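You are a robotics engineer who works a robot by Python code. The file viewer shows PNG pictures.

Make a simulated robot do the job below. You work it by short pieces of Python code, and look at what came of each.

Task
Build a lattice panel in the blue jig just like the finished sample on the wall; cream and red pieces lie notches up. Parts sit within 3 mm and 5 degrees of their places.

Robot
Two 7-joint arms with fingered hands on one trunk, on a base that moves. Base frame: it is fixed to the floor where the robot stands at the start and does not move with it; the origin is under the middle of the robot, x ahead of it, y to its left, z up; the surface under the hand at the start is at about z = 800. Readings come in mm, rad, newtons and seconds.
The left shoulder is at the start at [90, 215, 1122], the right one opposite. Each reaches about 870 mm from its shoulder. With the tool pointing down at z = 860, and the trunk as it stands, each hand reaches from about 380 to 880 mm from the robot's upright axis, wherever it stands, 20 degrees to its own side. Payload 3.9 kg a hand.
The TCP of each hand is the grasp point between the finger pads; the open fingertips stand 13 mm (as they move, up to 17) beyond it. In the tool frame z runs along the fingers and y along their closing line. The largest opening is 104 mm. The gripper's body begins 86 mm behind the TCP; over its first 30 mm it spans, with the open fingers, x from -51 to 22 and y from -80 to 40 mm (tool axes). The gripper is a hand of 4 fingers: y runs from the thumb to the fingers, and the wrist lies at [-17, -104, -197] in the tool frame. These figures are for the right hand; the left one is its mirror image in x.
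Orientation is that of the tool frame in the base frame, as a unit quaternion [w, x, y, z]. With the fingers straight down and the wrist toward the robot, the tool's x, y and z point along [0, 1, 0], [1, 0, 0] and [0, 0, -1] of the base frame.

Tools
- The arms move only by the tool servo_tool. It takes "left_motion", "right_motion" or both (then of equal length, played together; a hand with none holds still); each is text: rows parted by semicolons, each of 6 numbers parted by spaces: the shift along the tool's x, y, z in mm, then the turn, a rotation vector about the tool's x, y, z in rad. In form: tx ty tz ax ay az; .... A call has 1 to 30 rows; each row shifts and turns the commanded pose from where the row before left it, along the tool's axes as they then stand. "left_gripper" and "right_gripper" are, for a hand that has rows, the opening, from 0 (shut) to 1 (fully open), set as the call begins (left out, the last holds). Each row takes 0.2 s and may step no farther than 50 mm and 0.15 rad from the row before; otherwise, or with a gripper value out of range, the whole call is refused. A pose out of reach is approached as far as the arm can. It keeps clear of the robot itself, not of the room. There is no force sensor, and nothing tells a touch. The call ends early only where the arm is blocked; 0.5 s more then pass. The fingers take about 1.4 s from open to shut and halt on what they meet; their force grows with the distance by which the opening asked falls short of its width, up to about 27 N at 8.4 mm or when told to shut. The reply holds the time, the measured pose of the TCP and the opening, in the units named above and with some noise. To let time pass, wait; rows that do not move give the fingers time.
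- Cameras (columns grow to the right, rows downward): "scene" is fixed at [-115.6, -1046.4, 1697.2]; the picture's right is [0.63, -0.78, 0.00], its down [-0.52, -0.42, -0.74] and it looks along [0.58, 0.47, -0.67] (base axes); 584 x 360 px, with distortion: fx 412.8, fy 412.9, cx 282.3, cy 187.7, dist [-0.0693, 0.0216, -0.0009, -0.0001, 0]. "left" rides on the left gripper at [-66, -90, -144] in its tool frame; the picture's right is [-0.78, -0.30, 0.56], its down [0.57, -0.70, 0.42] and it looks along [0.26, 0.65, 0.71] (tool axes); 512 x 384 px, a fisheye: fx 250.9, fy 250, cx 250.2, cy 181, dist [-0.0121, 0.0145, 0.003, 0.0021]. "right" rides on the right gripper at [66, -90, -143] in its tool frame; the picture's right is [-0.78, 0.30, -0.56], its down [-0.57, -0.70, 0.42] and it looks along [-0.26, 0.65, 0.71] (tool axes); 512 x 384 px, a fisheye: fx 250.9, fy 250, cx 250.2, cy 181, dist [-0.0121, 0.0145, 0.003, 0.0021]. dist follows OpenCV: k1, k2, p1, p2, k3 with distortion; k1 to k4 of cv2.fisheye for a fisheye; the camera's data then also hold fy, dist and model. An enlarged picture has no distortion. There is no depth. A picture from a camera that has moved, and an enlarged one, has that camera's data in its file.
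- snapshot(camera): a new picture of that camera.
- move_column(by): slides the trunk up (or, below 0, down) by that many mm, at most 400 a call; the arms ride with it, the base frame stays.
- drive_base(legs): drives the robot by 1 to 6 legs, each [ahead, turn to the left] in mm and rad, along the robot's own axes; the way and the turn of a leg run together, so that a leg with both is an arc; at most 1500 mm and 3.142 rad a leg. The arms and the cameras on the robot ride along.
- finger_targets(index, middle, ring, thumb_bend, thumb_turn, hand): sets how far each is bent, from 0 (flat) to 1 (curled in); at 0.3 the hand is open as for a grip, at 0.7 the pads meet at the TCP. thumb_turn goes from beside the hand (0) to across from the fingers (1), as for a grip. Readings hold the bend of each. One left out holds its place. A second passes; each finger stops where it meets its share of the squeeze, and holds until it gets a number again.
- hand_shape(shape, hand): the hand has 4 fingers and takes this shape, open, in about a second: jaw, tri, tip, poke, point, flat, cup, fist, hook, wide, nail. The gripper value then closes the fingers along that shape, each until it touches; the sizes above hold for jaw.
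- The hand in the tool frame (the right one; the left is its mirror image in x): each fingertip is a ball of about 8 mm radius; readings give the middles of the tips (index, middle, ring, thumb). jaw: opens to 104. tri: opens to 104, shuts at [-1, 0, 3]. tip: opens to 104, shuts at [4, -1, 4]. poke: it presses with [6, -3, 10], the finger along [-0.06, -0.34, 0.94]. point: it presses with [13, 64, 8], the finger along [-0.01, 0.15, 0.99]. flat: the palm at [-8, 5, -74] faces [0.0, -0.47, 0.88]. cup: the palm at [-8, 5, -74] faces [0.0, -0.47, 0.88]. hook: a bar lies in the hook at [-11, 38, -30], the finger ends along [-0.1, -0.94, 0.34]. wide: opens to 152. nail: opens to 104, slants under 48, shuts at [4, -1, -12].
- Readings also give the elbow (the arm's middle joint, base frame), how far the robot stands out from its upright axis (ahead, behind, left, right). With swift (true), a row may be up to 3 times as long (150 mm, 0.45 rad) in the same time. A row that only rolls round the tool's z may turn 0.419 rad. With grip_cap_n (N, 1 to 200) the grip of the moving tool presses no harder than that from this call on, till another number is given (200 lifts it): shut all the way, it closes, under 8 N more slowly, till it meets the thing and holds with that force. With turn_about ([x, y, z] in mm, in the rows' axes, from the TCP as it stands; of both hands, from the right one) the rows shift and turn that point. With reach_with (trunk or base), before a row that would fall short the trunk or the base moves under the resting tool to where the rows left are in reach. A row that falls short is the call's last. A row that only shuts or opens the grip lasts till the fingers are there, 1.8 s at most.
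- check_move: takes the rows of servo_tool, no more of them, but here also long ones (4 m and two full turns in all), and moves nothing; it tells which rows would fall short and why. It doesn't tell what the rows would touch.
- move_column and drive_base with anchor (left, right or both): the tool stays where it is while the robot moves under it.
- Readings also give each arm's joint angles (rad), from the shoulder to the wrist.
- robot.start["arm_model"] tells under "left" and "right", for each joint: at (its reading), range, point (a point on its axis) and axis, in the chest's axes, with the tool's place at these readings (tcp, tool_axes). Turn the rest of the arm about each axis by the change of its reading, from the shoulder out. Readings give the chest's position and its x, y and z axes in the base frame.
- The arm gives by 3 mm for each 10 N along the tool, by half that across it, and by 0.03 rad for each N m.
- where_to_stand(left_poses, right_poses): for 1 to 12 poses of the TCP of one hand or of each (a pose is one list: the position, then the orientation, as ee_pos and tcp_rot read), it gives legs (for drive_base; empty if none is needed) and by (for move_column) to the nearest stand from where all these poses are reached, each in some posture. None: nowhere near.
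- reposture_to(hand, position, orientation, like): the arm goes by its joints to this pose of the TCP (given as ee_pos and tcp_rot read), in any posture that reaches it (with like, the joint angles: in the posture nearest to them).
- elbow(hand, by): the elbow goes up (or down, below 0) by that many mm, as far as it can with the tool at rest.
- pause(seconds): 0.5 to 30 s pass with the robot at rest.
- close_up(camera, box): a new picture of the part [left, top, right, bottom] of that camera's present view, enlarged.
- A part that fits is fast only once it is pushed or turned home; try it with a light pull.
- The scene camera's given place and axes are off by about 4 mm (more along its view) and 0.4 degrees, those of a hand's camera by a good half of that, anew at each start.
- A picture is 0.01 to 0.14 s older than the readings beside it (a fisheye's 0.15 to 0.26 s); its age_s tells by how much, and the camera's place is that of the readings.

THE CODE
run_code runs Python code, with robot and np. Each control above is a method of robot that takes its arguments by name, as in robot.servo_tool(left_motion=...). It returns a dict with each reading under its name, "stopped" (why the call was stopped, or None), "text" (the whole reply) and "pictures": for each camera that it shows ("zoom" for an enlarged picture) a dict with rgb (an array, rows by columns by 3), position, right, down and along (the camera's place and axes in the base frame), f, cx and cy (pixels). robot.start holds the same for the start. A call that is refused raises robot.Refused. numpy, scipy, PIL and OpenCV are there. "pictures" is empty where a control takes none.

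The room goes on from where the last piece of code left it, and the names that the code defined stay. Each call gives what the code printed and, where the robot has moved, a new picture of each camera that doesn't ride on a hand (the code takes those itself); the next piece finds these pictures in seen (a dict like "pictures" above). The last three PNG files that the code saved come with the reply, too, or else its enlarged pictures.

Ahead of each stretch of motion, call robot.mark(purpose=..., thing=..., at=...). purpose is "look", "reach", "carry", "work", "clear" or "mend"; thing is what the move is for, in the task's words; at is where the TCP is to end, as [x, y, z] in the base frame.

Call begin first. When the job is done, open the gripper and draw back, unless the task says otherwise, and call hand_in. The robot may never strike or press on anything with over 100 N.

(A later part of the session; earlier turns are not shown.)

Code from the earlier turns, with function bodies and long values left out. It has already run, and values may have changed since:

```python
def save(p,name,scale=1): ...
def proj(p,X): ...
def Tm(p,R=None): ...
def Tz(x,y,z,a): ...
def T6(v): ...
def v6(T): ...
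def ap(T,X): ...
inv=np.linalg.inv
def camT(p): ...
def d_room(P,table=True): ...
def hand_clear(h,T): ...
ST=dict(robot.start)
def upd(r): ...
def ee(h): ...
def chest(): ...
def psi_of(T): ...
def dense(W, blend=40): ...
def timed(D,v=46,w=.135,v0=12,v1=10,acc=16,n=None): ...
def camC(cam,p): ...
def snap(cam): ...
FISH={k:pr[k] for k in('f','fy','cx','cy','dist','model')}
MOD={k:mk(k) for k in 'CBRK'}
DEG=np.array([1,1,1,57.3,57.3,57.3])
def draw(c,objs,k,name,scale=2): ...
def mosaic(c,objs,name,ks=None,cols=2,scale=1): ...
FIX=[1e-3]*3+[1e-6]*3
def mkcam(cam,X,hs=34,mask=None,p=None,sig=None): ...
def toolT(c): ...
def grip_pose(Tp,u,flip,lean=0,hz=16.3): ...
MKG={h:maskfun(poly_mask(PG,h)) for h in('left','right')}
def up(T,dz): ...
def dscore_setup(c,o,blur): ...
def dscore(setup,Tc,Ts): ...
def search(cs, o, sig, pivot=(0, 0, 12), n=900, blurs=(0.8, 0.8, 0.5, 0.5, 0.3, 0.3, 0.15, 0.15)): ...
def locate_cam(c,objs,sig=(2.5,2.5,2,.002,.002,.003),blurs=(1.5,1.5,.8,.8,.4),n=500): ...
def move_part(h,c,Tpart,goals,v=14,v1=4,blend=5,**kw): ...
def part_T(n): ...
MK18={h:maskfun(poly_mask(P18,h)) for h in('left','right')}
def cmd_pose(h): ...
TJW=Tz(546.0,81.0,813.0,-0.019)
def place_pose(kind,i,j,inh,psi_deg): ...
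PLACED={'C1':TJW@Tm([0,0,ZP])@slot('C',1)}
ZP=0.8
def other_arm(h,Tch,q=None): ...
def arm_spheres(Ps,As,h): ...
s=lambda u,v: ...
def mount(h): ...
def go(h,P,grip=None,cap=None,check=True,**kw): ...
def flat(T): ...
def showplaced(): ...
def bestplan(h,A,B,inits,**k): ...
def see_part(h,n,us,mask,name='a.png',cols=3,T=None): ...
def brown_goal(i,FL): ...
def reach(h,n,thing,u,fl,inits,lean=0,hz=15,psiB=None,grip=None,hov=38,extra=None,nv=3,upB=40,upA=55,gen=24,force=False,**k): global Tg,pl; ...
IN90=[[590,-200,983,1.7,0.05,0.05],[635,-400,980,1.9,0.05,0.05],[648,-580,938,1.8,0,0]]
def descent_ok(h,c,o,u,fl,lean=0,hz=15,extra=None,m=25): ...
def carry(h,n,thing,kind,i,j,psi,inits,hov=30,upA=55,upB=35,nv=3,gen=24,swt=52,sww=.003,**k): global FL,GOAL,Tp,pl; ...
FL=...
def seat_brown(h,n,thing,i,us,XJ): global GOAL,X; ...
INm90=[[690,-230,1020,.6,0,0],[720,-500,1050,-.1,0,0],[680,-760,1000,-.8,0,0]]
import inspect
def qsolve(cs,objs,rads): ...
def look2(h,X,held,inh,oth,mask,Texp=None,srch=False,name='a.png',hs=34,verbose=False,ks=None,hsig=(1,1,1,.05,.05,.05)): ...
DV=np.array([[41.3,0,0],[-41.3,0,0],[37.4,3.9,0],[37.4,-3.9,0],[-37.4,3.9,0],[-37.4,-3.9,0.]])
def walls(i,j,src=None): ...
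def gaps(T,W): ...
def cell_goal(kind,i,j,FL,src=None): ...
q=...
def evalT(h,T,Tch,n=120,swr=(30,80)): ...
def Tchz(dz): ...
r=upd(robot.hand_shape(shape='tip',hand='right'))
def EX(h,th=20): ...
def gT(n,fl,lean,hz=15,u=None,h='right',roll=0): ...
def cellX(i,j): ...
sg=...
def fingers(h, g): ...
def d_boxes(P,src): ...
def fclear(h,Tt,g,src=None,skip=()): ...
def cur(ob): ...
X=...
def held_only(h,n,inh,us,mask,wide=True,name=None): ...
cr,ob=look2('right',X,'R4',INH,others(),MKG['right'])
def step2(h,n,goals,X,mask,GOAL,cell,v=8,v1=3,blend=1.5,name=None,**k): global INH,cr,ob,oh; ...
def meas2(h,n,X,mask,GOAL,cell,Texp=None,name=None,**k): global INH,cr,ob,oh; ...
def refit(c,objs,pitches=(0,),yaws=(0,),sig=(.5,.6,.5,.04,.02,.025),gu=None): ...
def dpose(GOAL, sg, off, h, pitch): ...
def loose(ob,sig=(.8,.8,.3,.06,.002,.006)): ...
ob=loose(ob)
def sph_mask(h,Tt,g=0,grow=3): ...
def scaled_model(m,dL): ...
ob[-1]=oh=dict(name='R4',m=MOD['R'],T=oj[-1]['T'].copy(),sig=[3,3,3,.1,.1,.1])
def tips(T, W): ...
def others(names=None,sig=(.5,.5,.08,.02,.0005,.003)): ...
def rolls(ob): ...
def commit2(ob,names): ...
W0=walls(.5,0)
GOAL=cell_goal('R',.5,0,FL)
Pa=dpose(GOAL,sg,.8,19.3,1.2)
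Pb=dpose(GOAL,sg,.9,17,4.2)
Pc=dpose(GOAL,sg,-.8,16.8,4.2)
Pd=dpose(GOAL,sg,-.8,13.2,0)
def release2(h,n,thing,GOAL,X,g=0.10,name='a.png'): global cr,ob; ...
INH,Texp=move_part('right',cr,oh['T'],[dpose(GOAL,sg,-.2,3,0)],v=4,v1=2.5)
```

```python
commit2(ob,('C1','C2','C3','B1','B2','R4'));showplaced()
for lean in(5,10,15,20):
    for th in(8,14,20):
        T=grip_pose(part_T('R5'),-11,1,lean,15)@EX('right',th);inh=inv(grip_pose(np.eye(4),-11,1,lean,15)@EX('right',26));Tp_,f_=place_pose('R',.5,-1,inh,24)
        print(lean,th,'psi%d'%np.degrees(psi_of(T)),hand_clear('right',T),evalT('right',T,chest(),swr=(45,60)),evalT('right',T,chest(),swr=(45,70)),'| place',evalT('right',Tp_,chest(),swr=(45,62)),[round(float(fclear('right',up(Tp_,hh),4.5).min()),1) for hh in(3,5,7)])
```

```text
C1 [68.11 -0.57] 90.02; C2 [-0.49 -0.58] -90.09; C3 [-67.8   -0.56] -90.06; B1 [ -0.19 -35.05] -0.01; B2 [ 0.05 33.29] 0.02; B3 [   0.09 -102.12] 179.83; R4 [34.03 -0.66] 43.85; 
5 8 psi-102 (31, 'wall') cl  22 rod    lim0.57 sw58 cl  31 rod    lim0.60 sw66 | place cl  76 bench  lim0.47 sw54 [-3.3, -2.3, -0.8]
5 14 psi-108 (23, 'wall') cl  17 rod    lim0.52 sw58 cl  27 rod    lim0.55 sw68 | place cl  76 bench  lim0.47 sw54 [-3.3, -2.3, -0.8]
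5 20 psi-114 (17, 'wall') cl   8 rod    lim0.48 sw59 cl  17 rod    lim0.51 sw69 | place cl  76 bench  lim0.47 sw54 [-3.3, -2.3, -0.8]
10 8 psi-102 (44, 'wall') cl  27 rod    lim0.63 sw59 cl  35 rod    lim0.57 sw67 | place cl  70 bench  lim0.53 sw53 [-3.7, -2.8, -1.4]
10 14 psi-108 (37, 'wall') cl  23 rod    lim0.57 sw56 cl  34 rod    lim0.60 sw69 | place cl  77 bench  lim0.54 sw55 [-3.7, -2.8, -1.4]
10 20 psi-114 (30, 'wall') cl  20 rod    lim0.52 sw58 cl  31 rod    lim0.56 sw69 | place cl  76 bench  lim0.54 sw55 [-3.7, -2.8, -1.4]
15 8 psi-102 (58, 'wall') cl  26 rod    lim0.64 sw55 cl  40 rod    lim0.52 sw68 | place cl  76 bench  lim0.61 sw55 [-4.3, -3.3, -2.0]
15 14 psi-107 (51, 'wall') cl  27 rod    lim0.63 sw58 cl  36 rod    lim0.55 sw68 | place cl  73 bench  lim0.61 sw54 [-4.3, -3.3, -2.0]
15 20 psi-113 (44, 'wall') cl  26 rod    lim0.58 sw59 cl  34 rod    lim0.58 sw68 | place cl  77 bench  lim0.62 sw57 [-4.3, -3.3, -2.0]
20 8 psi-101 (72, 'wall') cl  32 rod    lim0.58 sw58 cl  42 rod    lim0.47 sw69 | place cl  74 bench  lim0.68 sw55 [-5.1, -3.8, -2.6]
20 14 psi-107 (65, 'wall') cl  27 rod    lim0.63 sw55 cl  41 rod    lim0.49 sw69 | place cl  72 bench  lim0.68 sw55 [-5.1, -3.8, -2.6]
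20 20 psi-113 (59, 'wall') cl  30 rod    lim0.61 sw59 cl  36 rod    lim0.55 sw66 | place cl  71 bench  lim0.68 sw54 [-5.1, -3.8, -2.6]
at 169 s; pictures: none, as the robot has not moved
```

```python
A=cmd_pose('right');Tg=grip_pose(part_T('R5'),-10,1,14,15)@EX('right',10)
INm=[[[640,-150,960,1.0,.1,0],[700,-480,1040,0,.1,0],[690,-760,1000,-.9,0,-.1]],INm90,[[660,-200,1000,1.1,.1,0],[690,-500,1060,.1,.2,0],[700,-800,1000,-1.,0,-.1]]]
for swt,sww in((55,.0004),(66,.004)):
    pl=bestplan('right',A,up(Tg,38),INm,oth=other_arm('right',chest()),tail=Tg,upA=35,upB=30,psiB=psi_of(Tg),nv=3,gen=26,swt=swt,sww=sww)
    print(pl['o']['arm'].round(),pl['o'].keys())
q=pl['qB'];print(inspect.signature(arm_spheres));r=arm_spheres('right',q[None],chest());print([np.shape(x) for x in r]);print(np.c_[r[0][0],r[1],d_room(r[0][0])['rod']-r[1]].round())
```

```text
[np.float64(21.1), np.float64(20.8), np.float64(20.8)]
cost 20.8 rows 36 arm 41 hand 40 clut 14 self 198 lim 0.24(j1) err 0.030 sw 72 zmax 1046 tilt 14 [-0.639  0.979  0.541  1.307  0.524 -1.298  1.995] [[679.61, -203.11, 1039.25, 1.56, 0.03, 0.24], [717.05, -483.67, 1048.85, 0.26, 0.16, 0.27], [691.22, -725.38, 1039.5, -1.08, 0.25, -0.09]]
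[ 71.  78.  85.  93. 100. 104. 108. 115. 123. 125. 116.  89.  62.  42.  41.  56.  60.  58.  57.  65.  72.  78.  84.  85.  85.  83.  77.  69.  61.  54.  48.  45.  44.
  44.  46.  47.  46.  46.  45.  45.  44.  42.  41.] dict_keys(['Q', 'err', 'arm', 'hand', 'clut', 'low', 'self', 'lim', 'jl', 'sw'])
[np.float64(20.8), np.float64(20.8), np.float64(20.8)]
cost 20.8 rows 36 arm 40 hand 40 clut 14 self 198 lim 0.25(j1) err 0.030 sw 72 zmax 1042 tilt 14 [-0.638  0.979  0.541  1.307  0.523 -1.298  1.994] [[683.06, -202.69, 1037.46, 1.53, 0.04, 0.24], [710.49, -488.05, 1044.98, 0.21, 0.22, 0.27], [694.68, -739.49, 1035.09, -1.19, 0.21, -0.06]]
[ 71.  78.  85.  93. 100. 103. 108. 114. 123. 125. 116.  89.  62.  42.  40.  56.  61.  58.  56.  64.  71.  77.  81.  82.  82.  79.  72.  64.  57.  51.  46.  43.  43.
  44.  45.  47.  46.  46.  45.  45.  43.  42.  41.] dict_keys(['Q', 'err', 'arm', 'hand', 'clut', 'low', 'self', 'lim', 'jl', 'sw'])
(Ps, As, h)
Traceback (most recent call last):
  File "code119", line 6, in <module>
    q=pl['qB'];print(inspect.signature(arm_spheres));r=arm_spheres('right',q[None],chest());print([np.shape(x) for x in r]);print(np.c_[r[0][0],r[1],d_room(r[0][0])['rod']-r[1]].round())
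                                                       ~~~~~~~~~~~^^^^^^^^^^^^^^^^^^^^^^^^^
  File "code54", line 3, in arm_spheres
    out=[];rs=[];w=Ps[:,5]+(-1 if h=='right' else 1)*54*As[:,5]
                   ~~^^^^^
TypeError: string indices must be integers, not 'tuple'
at 169 s; pictures: scene
```

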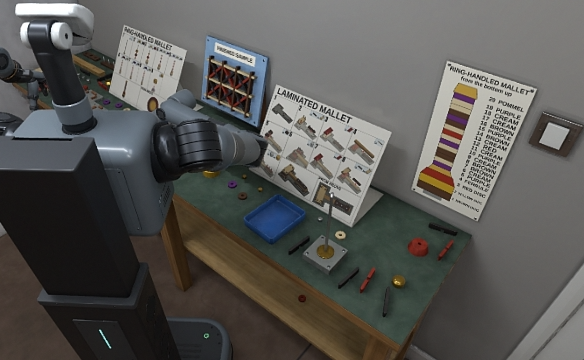

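```python
for lean in(0,15,25):
    for u in(13,14,15):
        T=grip_pose(part_T('K2'),u,0,lean,15)@EX('right',22);inh=inv(grip_pose(np.eye(4),u,0,lean,15.5)@EX('right',26));Tp_,f_=place_pose('K',.5,0,inh,24)
        print(lean,u,'psi%d'%np.degrees(psi_of(T)),hand_clear('right',T),evalT('right',T,chest(),swr=(45,62)) if u==14 else '','| place',evalT('right',Tp_,chest(),swr=(45,62)) if u==14 else '',[(round(float(fclear('right',up(Tp_,hh),4).min()),1),int(fclear('right',up(Tp_,hh),4).argmin())) for hh in(3,5,7,9)])
```

```text
0 13 psi60 (50, 'rod')  | place  [(-3.4, 1), (-2.4, 5), (-2.1, 5), (-1.3, 5)]
0 14 psi60 (50, 'rod') cl  67 bench  lim0.32 sw54 | place cl  79 bench  lim0.47 sw54 [(-4.0, 1), (-2.5, 1), (-1.1, 5), (-0.4, 5)]
0 15 psi60 (51, 'rod')  | place  [(-4.5, 1), (-2.9, 1), (-1.0, 1), (0.5, 5)]
15 13 psi60 (50, 'rod')  | place  [(-2.9, 6), (-2.5, 5), (-2.4, 5), (-1.7, 5)]
15 14 psi60 (50, 'rod') cl  60 bench  lim0.30 sw54 | place cl  71 bench  lim0.34 sw53 [(-2.5, 6), (-1.5, 5), (-1.4, 5), (-0.8, 5)]
15 15 psi60 (50, 'rod')  | place  [(-2.9, 1), (-1.3, 1), (-0.4, 5), (0.1, 5)]
25 13 psi62 (52, 'rod')  | place  [(-4.5, 6), (-2.5, 5), (-2.5, 5), (-1.9, 5)]
25 14 psi62 (51, 'rod') cl  49 bench  lim0.30 sw54 | place cl  59 bench  lim0.28 sw54 [(-4.2, 6), (-2.3, 6), (-1.5, 5), (-0.9, 5)]
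25 15 psi62 (51, 'rod')  | place  [(-3.9, 6), (-2.0, 6), (-0.5, 5), (-0.0, 5)]
at 169 s; pictures: none, as the robot has not moved
```

```python
def pick2(h,c,o,u,flip,lean,th,hz=15,cap=9,gopen=.18,roll=0,off=(0,0,0)):
    Tt=toolT(c);Tg=grip_pose(o['T']@Tm(off),u,flip,lean,hz)@EXr(h,th,roll);d=Tt[2,3]-Tg[2,3]
    go(h,timed(dense([Tt,up(Tg,min(22,d*.6)),Tg],8),v=18,v0=7,v1=6),gopen)
    upd(robot.servo_tool(**{h+'_motion':'0 0 0 0 0 0',h+'_gripper':0.0},grip_cap_n=cap));print(np.array(ST[h+'_fingertips'])[[0,3]].tolist())
    return inv(Tg)@o['T']
def EXr(h,th,roll=0): return Tm([0,0,3.8])@T6([0,0,0,np.radians(roll),0,0])@Tm([0,0,-3.8])@EX(h,th)
def balls(h,inh): return ap(inv(inh),np.array(ST[h+'_fingertips'])[[0,3]]).round(1).tolist()
INk=[[[600,-150,940,1.8,.05,0],[620,-420,980,1.7,.05,0],[560,-720,950,1.2,0,-.1]],IN90,[[600,-200,960,1.9,.05,.05],[640,-450,980,1.9,.05,.05],[640,-720,950,1.6,0,0]]]
ok=reach('right','K2','first black diagonal',15.5,0,INk,lean=18,hz=15,extra=EX('right',22),upA=35,swt=55,sww=.002)
if ok:
    c,o=see_part('right','K2',(-30,-5,20),MKG['right']);save(c['p'],'b.png',2)
```

```text
[514.90,-787.92,817.75] psi 61.14 tilt -6.60,-16.75 (50, 'rod')
[np.float64(16.3), np.float64(16.3), np.float64(16.3)]
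cost 16.3 rows 26 arm 45 hand 39 clut 15 self 60 lim 0.25(j1) err 0.030 sw 54 zmax 1015 tilt 17 [-0.849  0.138  1.256  1.948  1.63  -1.52  -1.635] [[625.81, -199.46, 1034.25, 1.78, 0.08, 0.05], [628.25, -473.67, 1003.88, 1.54, 0.06, 0.07], [621.05, -744.99, 952.14, 1.25, -0.01, 0.05]]
right [516.40,-787.80,856.50] psi 61.20 tilt -6.66,-16.69 gap 11.3 q [-0.855  0.155  1.326  2.005  1.667 -1.578 -1.559] sw [53.] chest [125.2, -337.6, 1175.8] t 174.4
predicted q [-0.882  0.159  1.31   2.008  1.685 -1.554 -1.561] sw [55.]
scores [462. 461. 461.]
K2 d [ 0.2   0.23  0.4  -0.08  0.09  0.04] sd [0.98 0.99 0.91 0.05 0.05 0.08]  | n397 med 0.047
cam right [-0.09  0.04  0.04  0.08  0.16  0.01]
K2 [ 498.756 -784.806  802.429   -0.002    0.002   -0.136] moved [ 1.263 -0.542  0.586 -0.142  0.121  0.072]
at 175 s; pictures: scene, a.png, b.png
```

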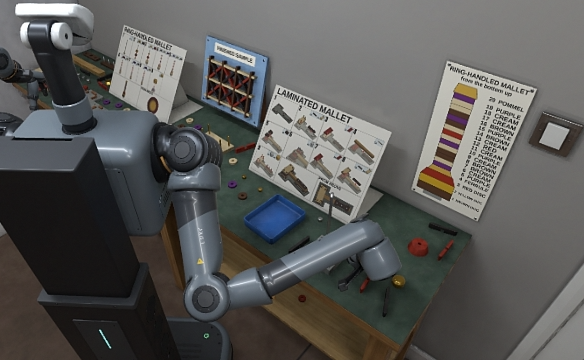

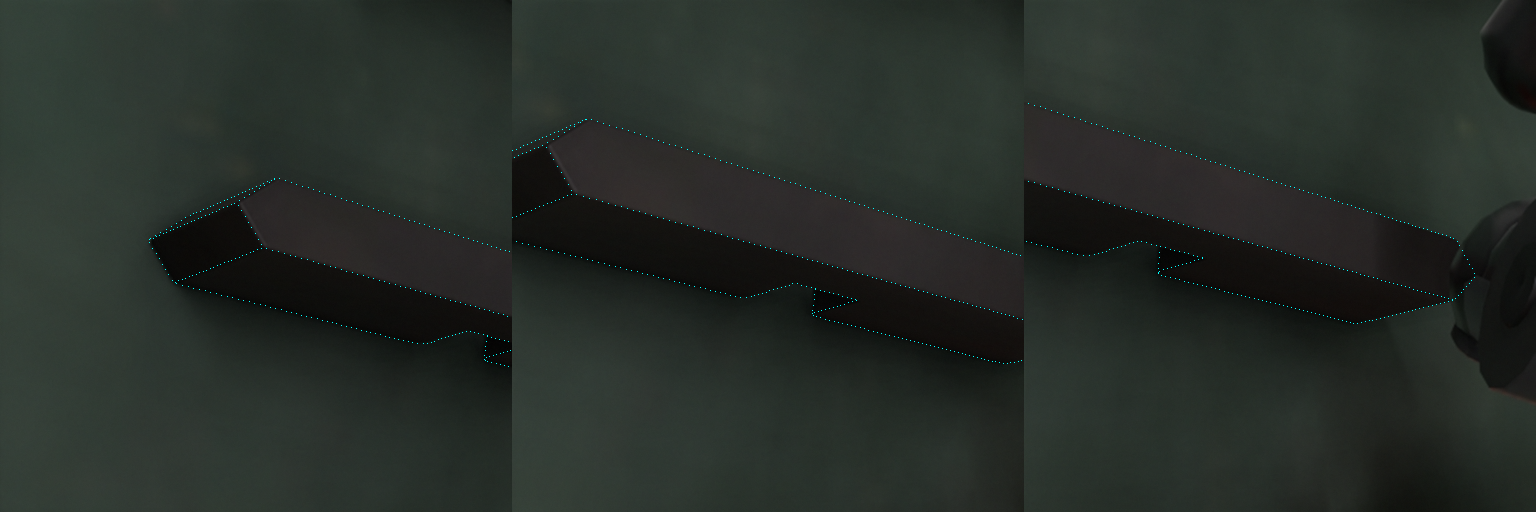

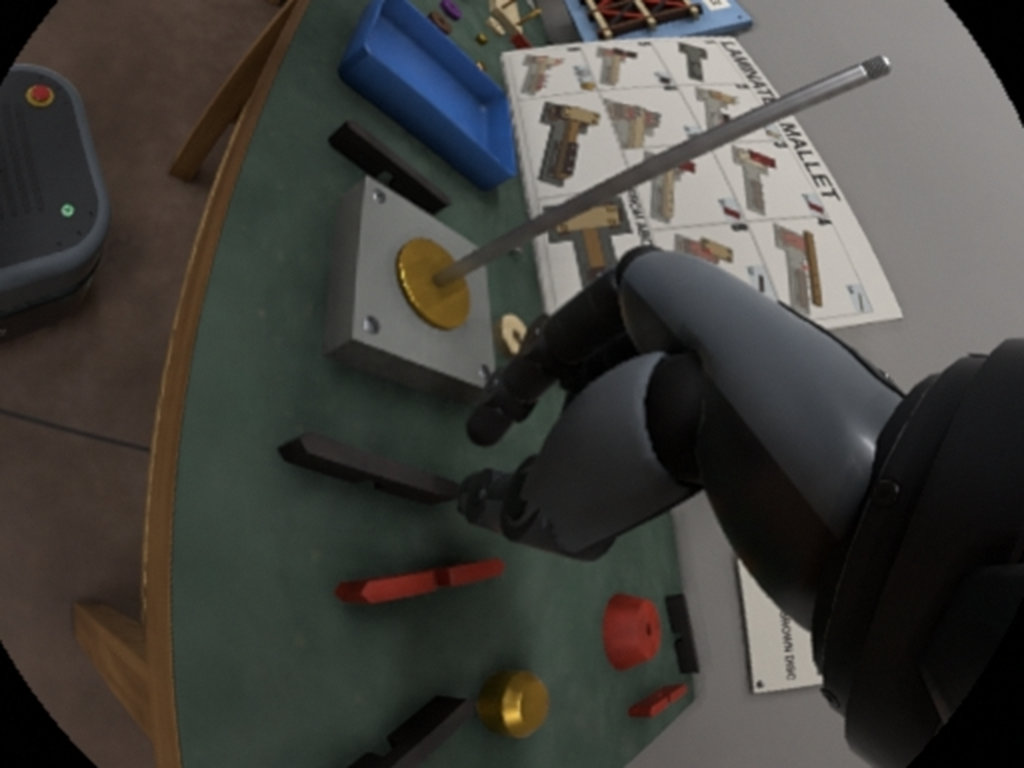

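```python
def sgn(h,inh): return np.sign(ap(inv(inh),[3.7 if h=='right' else -3.7,0,3.5])[0])
def held2(h,n,inh,name='a.png',yaws=(0,.06,.12,-.06),rolls_=(0,-.1,.1)):
    s=sgn(h,inh);p=snap(h);T=camC(h,p)@inv(mount(h))@inh;c=mkcam(h,ap(T,[[u*s,0,9] for u in(-32,-10,8)]),mask=MKG[h],p=p,sig=FIX);gu=ap(inv(inh),[3.7 if h=='right' else -3.7,0,3.5])[0]
    o=dict(name=n,m=MOD[n[0]],T=T.copy(),sig=[3,3,3,.1,.1,.1]);R=[]
    for yw in yaws:
        for rl in rolls_:
            o['T']=T@Tm([gu,0,11.5])@T6([0,0,0,rl,0,yw*(1 if h=='right' else -1)])@Tm([-gu,0,-11.5]);search([c],o,[.8,1,.6,.05,.015,.03],pivot=(gu,0,11.5),n=500,blurs=(1.2,1.,.6,.6,.4,.4,.25,.15));R.append(o['T'].copy())
    sc=[dscore(dscore_setup(c,dict(o,T=T_),.15),c['T'],T_[None])[0] for T_ in R];o['T']=R[int(np.argmax(sc))];qsolve([c],[o],(.6,.45,.35,.25,.25))
    if name:mosaic(c,[o],name,cols=3)
    new=inv(toolT(c))@o['T'];print(np.round(sc),'n',o['n'],o['med'],'change',v6(inv(inh)@new)*DEG,'balls',balls(h,new),'normal',new[:3,1].round(3));return new
if descent_ok('right',c,o,15.5,0,18,15,EX('right',22)):
    inh0=pick2('right',c,o,15.5,0,18,22,hz=15)
    INH=held2('right','K2',inh0)
```

```text
right rows 3 ik True arm clear 58 bench hand (50, 'rod') lim 0.31 q [-0.824  0.135  1.274  1.947  1.61  -1.544 -1.63 ] swivel [52.]
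right [513.50,-789.10,816.50] psi 61.33 tilt -6.12,-16.50 gap 20.0 q [-0.826  0.134  1.269  1.943  1.606 -1.543 -1.634] sw [53.] chest [125.2, -337.6, 1175.8] t 176.1
[[6.7, 8.5, 3.5], [-3.0, -9.2, 2.1]]
[368. 366. 312. 367. 365. 369. 368. 366. 369. 368. 151. 310.] n 310 0.041 change [ 0.142 -2.924  2.228 -4.986 -0.196  8.015] balls [[17.2, 8.7, 10.3], [16.2, -11.5, 10.6]] normal [0.517 0.855 0.04 ]
at 178 s; pictures: scene, a.png
```

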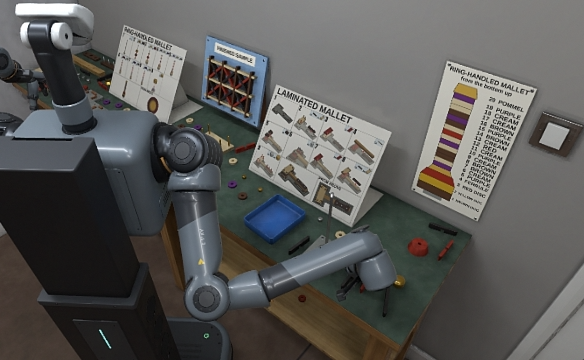

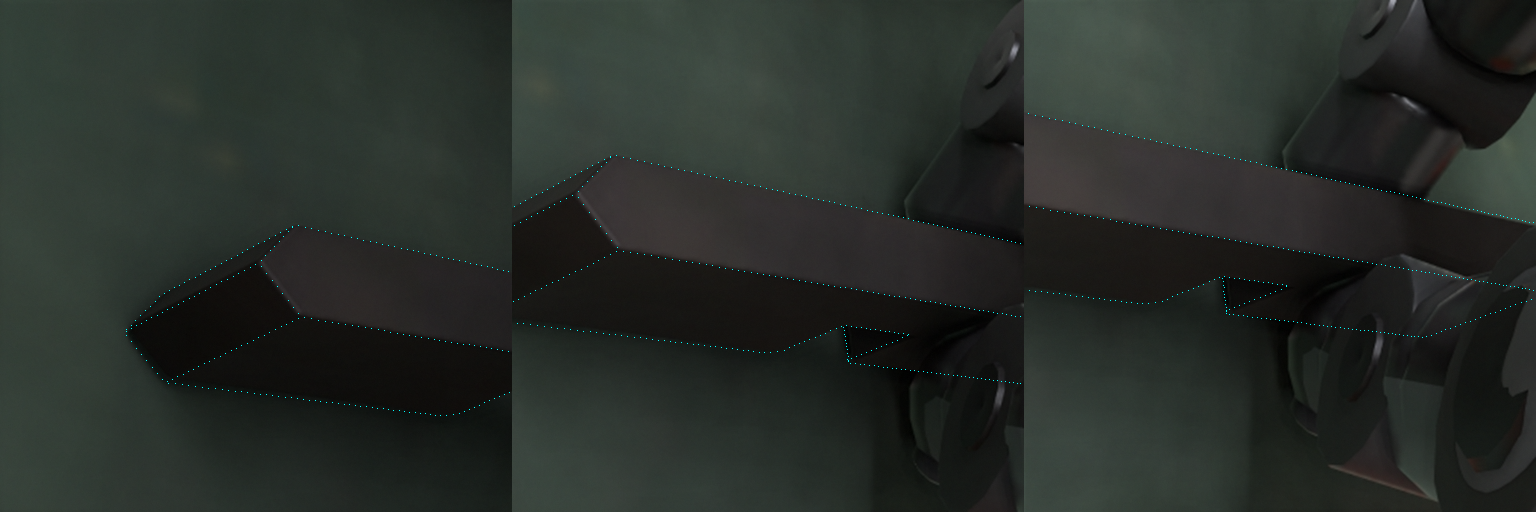

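```python
def relax(h,inh,th=26):
    s=1 if h=='right' else -1;n_=inh[:3,1]*np.sign(inh[1,1]);a=np.arctan2(s*n_[0],n_[1])-np.radians(th);pc=[3.7*s,0,3.5]
    return Tm(pc)@Tz(0,0,0,s*a)@inv(Tm(pc))@inh
def cellX2(i,j,GOAL,sg,hh):
    X=list(ap(up(GOAL,hh),[[-32*sg,0,9],[-8*sg,0,9]]))+cellX(i,j)
    return X
def jigX(h,n=4):
    # jig and frame corners that the hand camera sees well
    p=snap(h);C=ap(TJW,[[a,b,8] for a in(-68,0,68) for b in(-114,114)]+[[a,b,10] for a in(-68,68) for b in(-34,34)]);uv=proj(p,C);M=MKG[h];ok=(uv[:,0]>25)&(uv[:,0]<487)&(uv[:,1]>25)&(uv[:,1]<359)
    ok&=np.array([M[int(np.clip(v*4,0,M.shape[0]-1)),int(np.clip(u*4,0,M.shape[1]-1))]==0 for u,v in uv]);return list(C[ok][:n+2])
def hover_look(h,n,kind,i,j):
    global cr,ob,oh,INH,X,sg
    sg=sgn(h,INH);INH=held2(h,n,INH,name=None,yaws=(0,.05,-.05),rolls_=(0,-.07,.07))
    X=cellX2(i,j,GOAL,sg,22)+jigX(h);cr,ob=look2(h,X,n,INH,others(),MKG[h],Texp=pl['P'][-1]);oh=ob[-1];print('vs slot',v6(inv(GOAL)@oh['T'])*DEG,rolls(ob))
INH=relax('right',INH)
OUTk=[[[621,-745,952,1.25,0,.05],[628,-474,1004,1.3,.06,.07],[600,-200,980,.8,.08,0]],[[600,-745,952,1.1,0,-.05],[620,-450,990,.9,.06,-.05],[580,-150,950,.5,.05,-.2]]]
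ok=carry('right','K2','first black diagonal','K',.5,0,20,OUTk,hov=32,upA=40)
if ok:hover_look('right','K2','K',.5,0)
```

```text
[590.92,66.33,827.45] psi 19.59 tilt -9.68,-15.32
[np.float64(17.9), np.float64(18.0)]
cost 17.9 rows 26 arm 43 hand 39 clut 15 self 56 held 34 lim 0.24(j6) err 0.030 sw 60 zmax 992 tilt 17 [ 1.03   0.143 -1.311  1.23   0.225 -1.672  1.546] [[640.83, -741.09, 977.41, 1.29, 0.01, -0.02], [662.53, -455.82, 1005.28, 1.4, 0.29, 0.05], [672.0, -213.41, 942.62, 1.17, 0.12, 0.11]]
right [590.40,65.70,859.30] psi 19.54 tilt -9.74,-15.38 gap 6.7 q [ 1.021  0.148 -1.229  1.285  0.183 -1.737  1.478] sw [56.] chest [125.5, -336.9, 1177.4] t 183.3
predicted q [ 1.058  0.168 -1.27   1.297  0.241 -1.733  1.514] sw [60.]
[[6.7, 8.5, 3.5], [-10.8, -2.2, -57.0], [-30.0, -4.3, -64.9], [0.1, -9.8, 1.9]]
[475. 471. 476. 477. 472. 475. 476. 481. 485.] n 293 0.034 change [ 2.549  0.333 -1.718 -2.729 -2.678 -0.883] balls [[14.3, 8.2, 11.5], [12.4, -11.2, 10.8]] normal [0.436 0.896 0.09 ]
Traceback (most recent call last):
  File "code123", line 18, in <module>
    if ok:hover_look('right','K2','K',.5,0)
          ~~~~~~~~~~^^^^^^^^^^^^^^^^^^^^^^^
  File "code123", line 14, in hover_look
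    X=cellX2(i,j,GOAL,sg,22)+jigX(h);cr,ob=look2(h,X,n,INH,others(),MKG[h],Texp=pl['P'][-1]);oh=ob[-1];print('vs slot',v6(inv(GOAL)@oh['T'])*DEG,rolls(ob))
                             ~~~~^^^
  File "code123", line 10, in jigX
    ok&=np.array([M[int(np.clip(v*4,0,M.shape[0]-1)),int(np.clip(u*4,0,M.shape[1]-1))]==0 for u,v in uv]);return list(C[ok][:n+2])
                                      ^^^^^^^
AttributeError: 'function' object has no attribute 'shape'
at 184 s; pictures: scene, 1111_zoom.png, 1112_zoom.png, 1113_zoom.png
```

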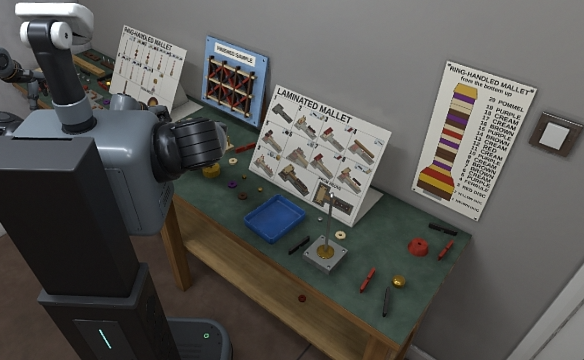

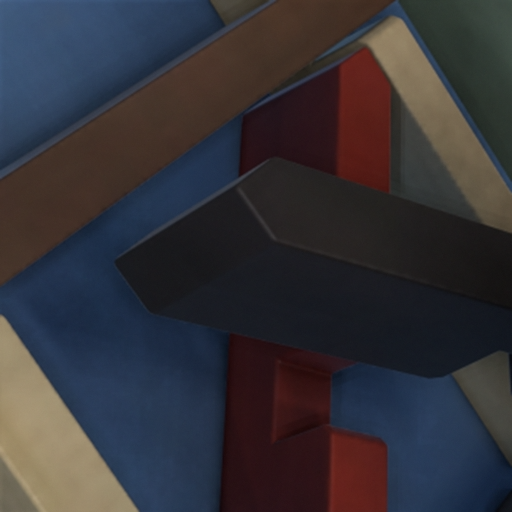

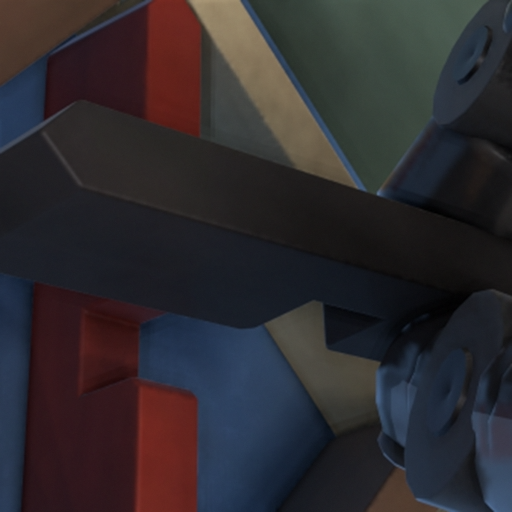

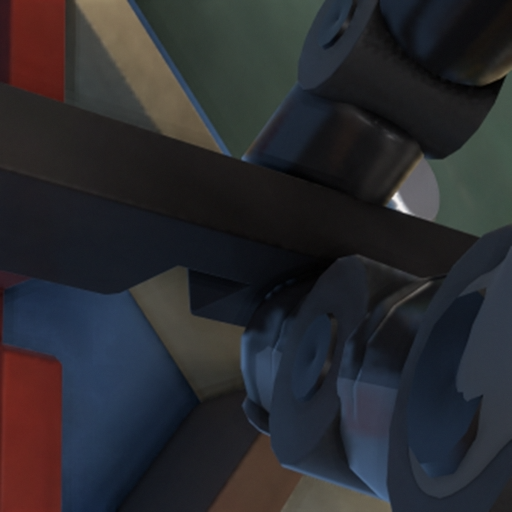

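```python
print(FISH.keys())
def jigX(h,n=4):
    p=snap(h);C=ap(TJW,[[a,b,8] for a in(-68,0,68) for b in(-114,114)]+[[a,b,10] for a in(-68,68) for b in(-34,34)]);uv=proj(p,C);ok=(uv[:,0]>25)&(uv[:,0]<487)&(uv[:,1]>25)&(uv[:,1]<359)
    d=ap(inv(camT(p)),C);pp=dict(cx=0,cy=0,f=1);ok&=(d[:,2]>30)&MKG[h](pp,C,d[:,:2]/d[:,2:]);return list(C[ok][:n+2])
hover_look('right','K2','K',.5,0);print(len(X),qsolve([cr],ob,(.3,.25)))
```

```text
dict_keys(['f', 'fy', 'cx', 'cy', 'dist', 'model', 'position', 'right', 'down', 'along'])
[478. 479. 480. 479. 478. 479. 479. 480. 481.] n 293 0.036 change [-0.079 -0.057  0.1    0.141  0.006 -0.057] balls [[14.4, 8.3, 11.3], [12.4, -11.1, 10.7]] normal [0.434 0.897 0.087]
J n613 0.044; C1 n607 0.057; C2 n506 0.046; C3 n152 0.054; B1 n150 0.039; B2 n531 0.048; B3 n94 0.014; R4 n480 0.049; K2 n467 0.030;
in hand change [ 0.089  0.122 -0.163 -0.075  0.018  0.095] sd [0.104 0.062 0.114 0.084 0.057 0.049]
tool vs expected [-1.292 -0.056 -0.046  0.001 -0.055 -0.031]
vs slot [ 3.65  -0.237 30.574 -2.695 -2.705 -0.825] {'C1': -0.6, 'C2': 0.3, 'C3': -0.2, 'B1': 0.5, 'B2': -2.1, 'B3': -0.5, 'R4': 0.0}
11 J d [ 0.  0.  0.  0. -0. -0.] sd [0. 0. 0. 0. 0. 0.]  | n613 med 0.044
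C1 d [-0.08 -0.23 -0.04 -0.63  0.02 -0.01] sd [0.02 0.03 0.02 0.11 0.01 0.02]  | n607 med 0.056
C2 d [ 0.07  0.24 -0.13  0.28 -0.03 -0.03] sd [0.02 0.03 0.03 0.09 0.02 0.02]  | n505 med 0.045
C3 d [ 0.16 -0.02  0.05 -0.18  0.01  0.02] sd [0.04 0.03 0.08 0.07 0.03 0.03]  | n152 med 0.053
B1 d [-0.15  0.02 -0.    0.49 -0.01  0.07] sd [0.07 0.06 0.08 0.13 0.03 0.03]  | n150 med 0.040
B2 d [ 0.08 -0.14 -0.09 -2.08  0.02 -0.02] sd [0.02 0.03 0.05 0.09 0.03 0.02]  | n531 med 0.048
B3 d [ 0.52 -0.12 -0.01 -0.51 -0.01  0.19] sd [0.11 0.1  0.08 0.16 0.03 0.07]  | n94 med 0.014
R4 d [-0.37  0.05  0.12  0.01 -0.23 -0.03] sd [0.05 0.07 0.08 0.11 0.06 0.06]  | n474 med 0.047
K2 d [ 0.13  0.14 -0.2  -0.08  0.03  0.09] sd [0.1  0.06 0.11 0.08 0.06 0.05]  | n467 med 0.031
cam right [ 0.03 -0.03  0.08 -0.01 -0.01 -0.01]
at 184 s; pictures: a.png
```

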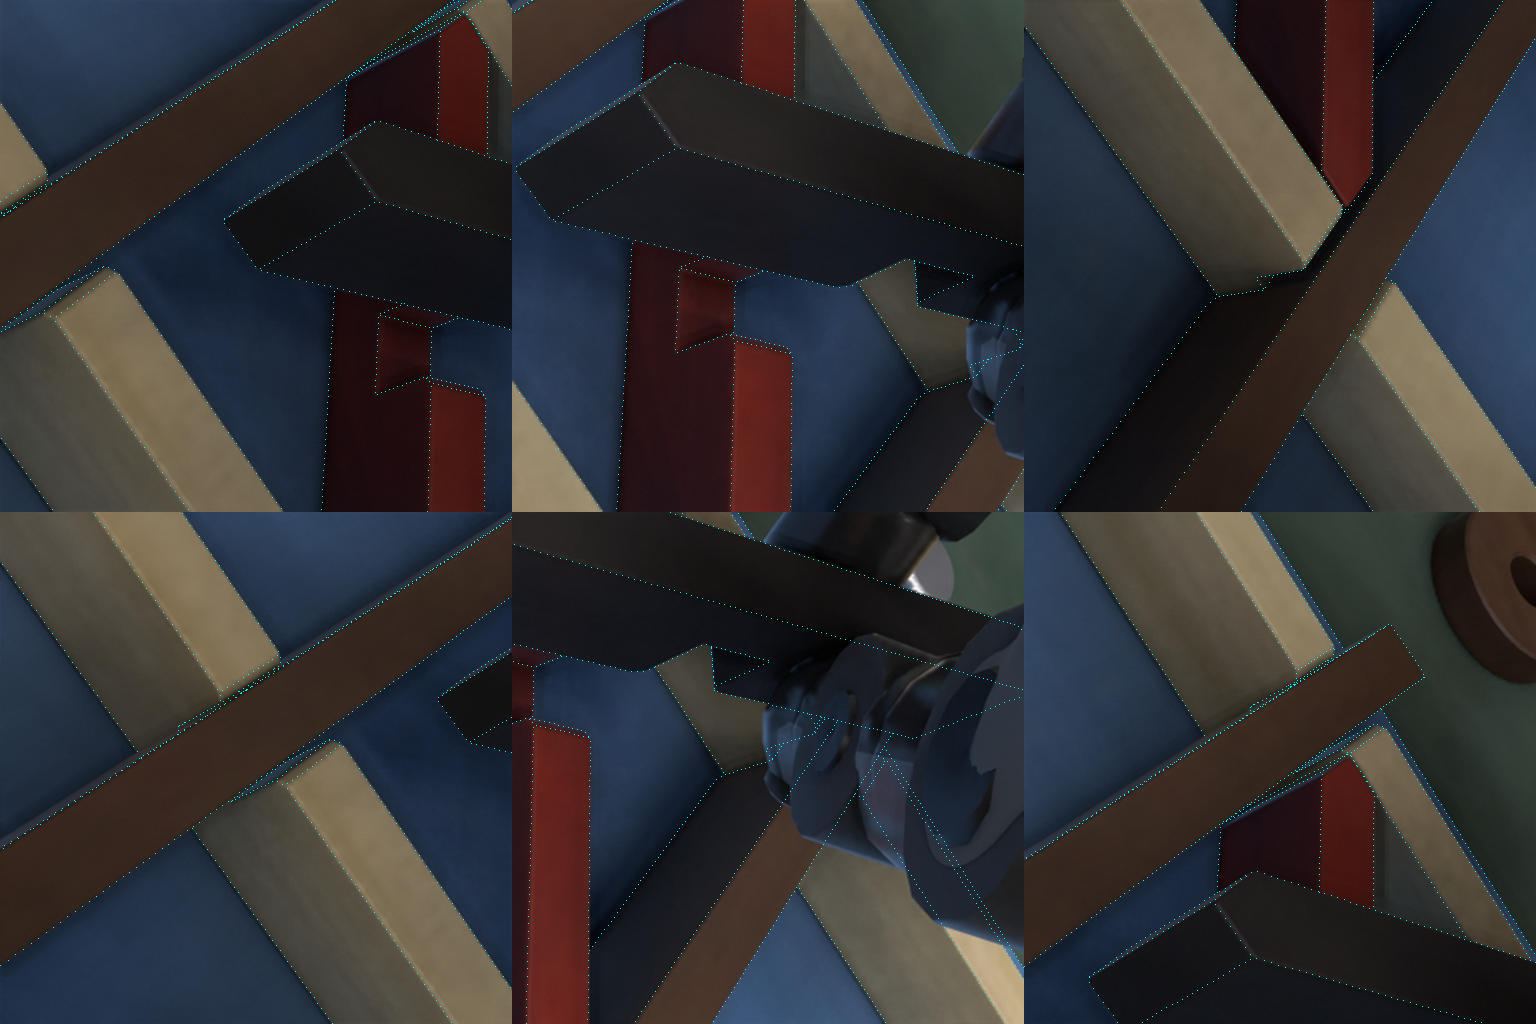

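```python
def others(names=None,sig=(.5,.5,.06,.003,.0005,.003)): return [dict(name=n,m=MOD[n[0]],T=T.copy(),sig=list(sig) if n[0] in 'CB' else [.6,.6,.1,.005,.002,.012]) for n,T in PLACED.items() if names is None or n in names]
def cross(h,h2,name='b.png'):
    cen=ap(oh['T'],[0,0,9]);cl=mkcam(h2,[ap(oh['T'],[-15*sg,0,9])]+[ap(TJW,x) for x in([-34,34,10],[34,70,10],[-20,-60,10])],hs=32);cl['mask']=sph_mask(h,toolT(cr))
    cl['sig']=[3,3,3,.003,.003,.003];ol=[ob[0]]+[dict(name=k['name'],m=k['m'],T=k['T'].copy(),sig=FIX) for k in ob[1:-1]];locate_cam(cl,ol,sig=(2,2,2,.0015,.0015,.002));qsolve([cl],ol,(.9,.7,.5,.4,.3))
    oj=[dict(k,sig=FIX,T0=k['T']) for k in ob[:-1]]+[dict(name=oh['name'],m=oh['m'],T=oh['T'].copy(),sig=[3,3,3,.1,.1,.1])]
    t=qsolve([dict(cr,sig=FIX,T0=cr['T']),cl],oj,(1.,.8,.6,.45,.35,.3,.3));print([l for l in t.split('\n') if l.startswith(oh['name'])]);draw(cl,oj,0,name,2);return oj[-1]['T']
cr,ob=look2('right',X,'K2',INH,others(),MKG['right']);oh=ob[-1];print(v6(inv(GOAL)@oh['T'])*DEG)
for o_ in ob[1:-1]:print(o_['name'],v6(inv(PLACED[o_['name']])@o_['T'])*DEG)
Tx=cross('right','left')
```

```text
J n613 0.043; C1 n606 0.053; C2 n505 0.045; C3 n151 0.049; B1 n149 0.026; B2 n532 0.074; B3 n94 0.032; R4 n473 0.048; K2 n468 0.030;
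in hand change [ 0.1    0.131 -0.174 -0.087  0.007  0.098] sd [0.104 0.062 0.114 0.083 0.057 0.049]
[ 3.685 -0.255 30.588 -2.714 -2.689 -0.806]
C1 [-0.09  -0.172 -0.039 -0.39   0.007 -0.001]
C2 [ 0.12   0.209 -0.092  0.189 -0.014 -0.009]
C3 [ 0.218 -0.019  0.028 -0.17   0.009  0.03 ]
B1 [-0.132 -0.049  0.013  0.265 -0.007  0.079]
B2 [ 0.067 -0.109 -0.085 -1.255  0.019  0.044]
B3 [ 0.499 -0.037  0.006 -0.25  -0.006  0.215]
R4 [-0.38   0.023  0.119  0.054 -0.221 -0.027]
['K2 d [ 0.03  0.01 -0.03 -0.03 -0.01 -0.01] sd [0.1  0.06 0.11 0.08 0.05 0.05]  | n475 med 0.033']
at 184 s; pictures: a.png, b.png
```

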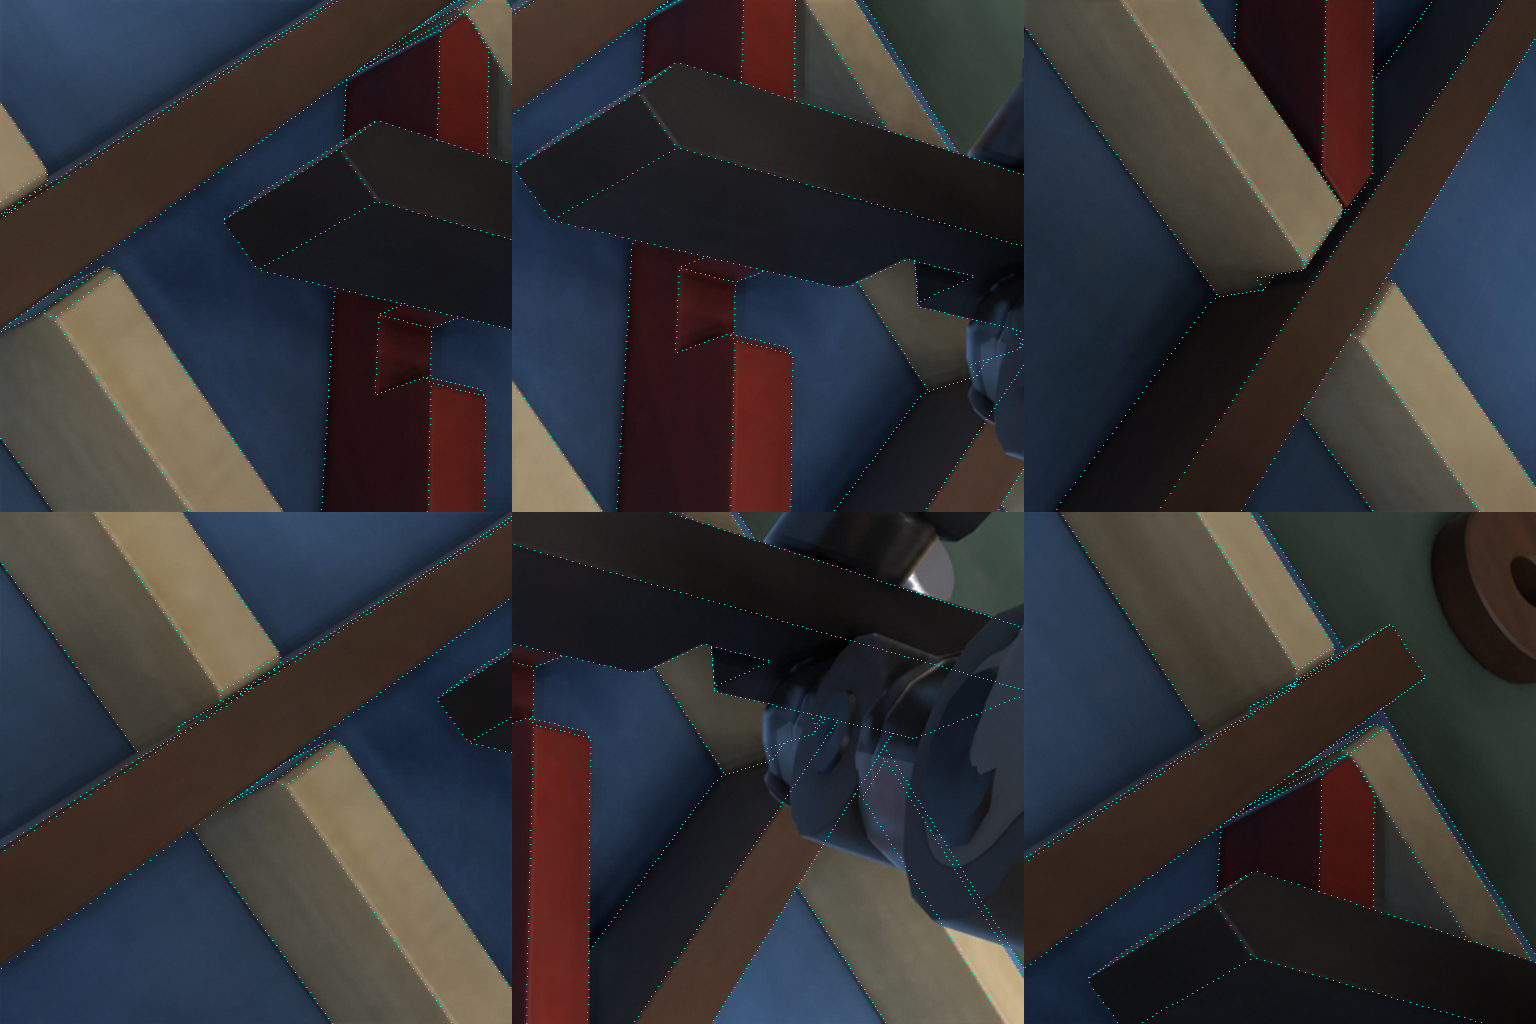

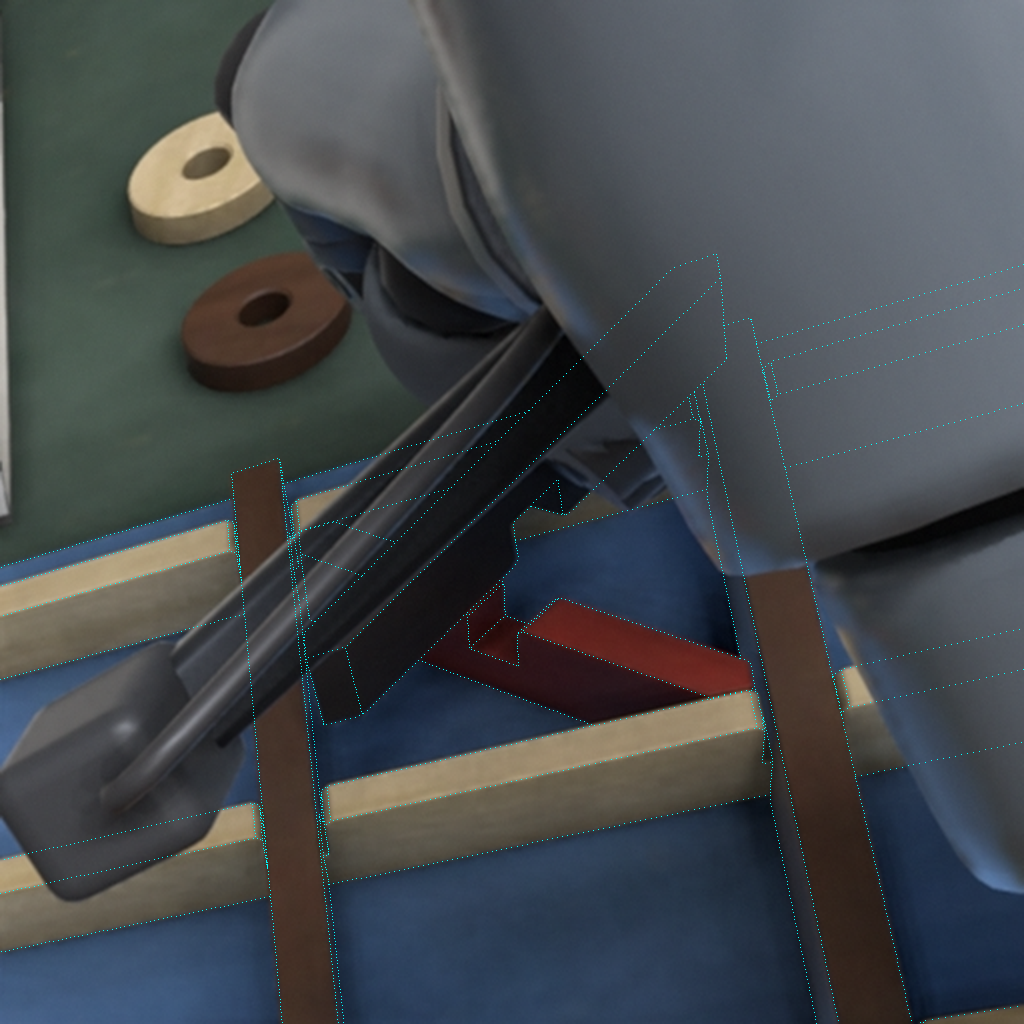

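```python
def endgaps(T,W,s):
    V=DV[DV[:,0]*s>0].copy();zb=ap(inv(TJW)@T,V)[:,2]-ZP;V2=V.copy();V2[:,2]=np.clip(17.42-zb,0,17.42);V=np.r_[V,V2]
    g=np.array([(q*ap(inv(Tw)@T,V)[:,1]-3.9).min() for n,Tw,q in W]);return g
def tuck_shift(GOAL,W,want=1.3,over=.9):
    # level shift that leaves the gripped end `want` from both of its walls
    g=endgaps(GOAL,W,sg);k=np.argsort(g)[:2];t=np.zeros(3)
    for i in k:
        tot=2*g[i];far=min(max(tot-.15,want),tot+over);t+=W[i][2]*W[i][1][:3,1]*(far-g[i])
    return Tm(t)
def diag_goal(kind,i,j,FL):
    G=cell_goal(kind,i,j,FL)
    if kind=='K':
        R=[T for n,T in PLACED.items() if n[0]=='R' and np.linalg.norm(T[:2,3]-G[:2,3])<6][0];d=ap(inv(G),R[:3,3]);print('red notch vs cell centre',d[:2].round(2))
        e=np.sign(d[:2])*np.clip(np.abs(d[:2])*.6,0,.8);G=G@Tm([e[0],e[1],0])
    return G
def report2(cell):print(tips(oh['T'],walls(*cell)),'red' if oh['name'][0]=='K' else '',[ap(inv(T),oh['T'][:3,3]).round(2).tolist() for n,T in PLACED.items() if n[0]=='R' and np.linalg.norm(T[:2,3]-oh['T'][:2,3])<8])
def tuck(h,n,i,j,name='a.png'):
    global GOAL,TS,W0
    commit2(ob,[w[0] for w in walls(i,j)]+[k for k in PLACED if k[0]=='R' and np.linalg.norm(PLACED[k][:2,3]-GOAL[:2,3])<6])
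    W0=walls(i,j);GOAL=diag_goal(n[0],i,j,FL);TS=tuck_shift(cell_goal(n[0],i,j,FL),W0)@cell_goal(n[0],i,j,FL)
    Ps=[dpose(GOAL,sg,2.4,23,5.8),dpose(GOAL,sg,2.2,18.2,5.8),dpose(TS,sg,.2,18,5.6)];print([tips(P_,W0) for P_ in Ps[1:]])
    g=step2(h,n,Ps,X,MKG[h],GOAL,(i,j),v=4,v1=1.5,blend=.6,name=name);report2((i,j))
def lower(h,n,i,j,name='a.png',hh=10.3):
    Ps=[dpose(TS,sg,0,16.3,4),dpose(TS,sg,0,12.8,0),dpose(GOAL,sg,0,hh,0)]
    g=step2(h,n,Ps,X,MKG[h],GOAL,(i,j),v=2.5,v1=1.5,blend=.5,name=name);report2((i,j))
    print('finger room',[(hh,round(float(fclear(h,up(GOAL,hh)@inv(INH),0).min()),1),fclear(h,up(GOAL,hh)@inv(INH),3.5)[[1,2,5,6]].round(1).tolist()) for hh in(3,5,7,9)])
tuck('right','K2',.5,0)
```

```text
cell goal shift [ 0.67 -0.63  0.  ] {'C1': np.float64(0.87), 'C2': np.float64(0.87), 'B1': np.float64(0.72), 'B2': np.float64(0.72)}
red notch vs cell centre [-0.21 -0.2 ]
cell goal shift [ 0.67 -0.63  0.  ] {'C1': np.float64(0.87), 'C2': np.float64(0.87), 'B1': np.float64(0.72), 'B2': np.float64(0.72)}
cell goal shift [ 0.67 -0.63  0.  ] {'C1': np.float64(0.87), 'C2': np.float64(0.87), 'B1': np.float64(0.72), 'B2': np.float64(0.72)}
[[({'C2': 2.16, 'B2': 2.18}, 14.0), ({'C1': -0.37, 'B1': -0.69}, 22.0)], [({'C2': 0.19, 'B2': 0.18}, 13.9), ({'C1': 1.59, 'B1': 1.29}, 21.7)]]
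right [587.90,68.50,847.70] psi 20.96 tilt -13.19,-16.94 gap 6.7 q [ 1.014  0.126 -1.288  1.251  0.129 -1.721  1.51 ] sw [58.] chest [125.4, -336.7, 1177.4] t 185.3
J n501 0.049; C1 n586 0.053; C2 n457 0.050; C3 n136 0.035; B1 n96 0.025; B2 n555 0.089; B3 n91 0.043; R4 n411 0.050; K2 n457 0.044;
in hand change [-0.403 -0.279  0.474 -0.217  0.037 -0.121] sd [0.167 0.096 0.173 0.101 0.073 0.074]
tool vs expected [-0.022  0.194  0.191 -0.024  0.092 -0.064]
part vs goal [-0.903 -0.095 18.324 -0.175 -5.497 -0.045] gaps {'C1': 1.92, 'C2': 0.16, 'B1': 1.5, 'B2': 0.06}
[({'C2': -0.06, 'B2': 0.04}, 14.3), ({'C1': 1.89, 'B1': 1.41}, 21.9)] red [[-0.03, 0.82, 18.32]]
at 186 s; pictures: scene, a.png
```

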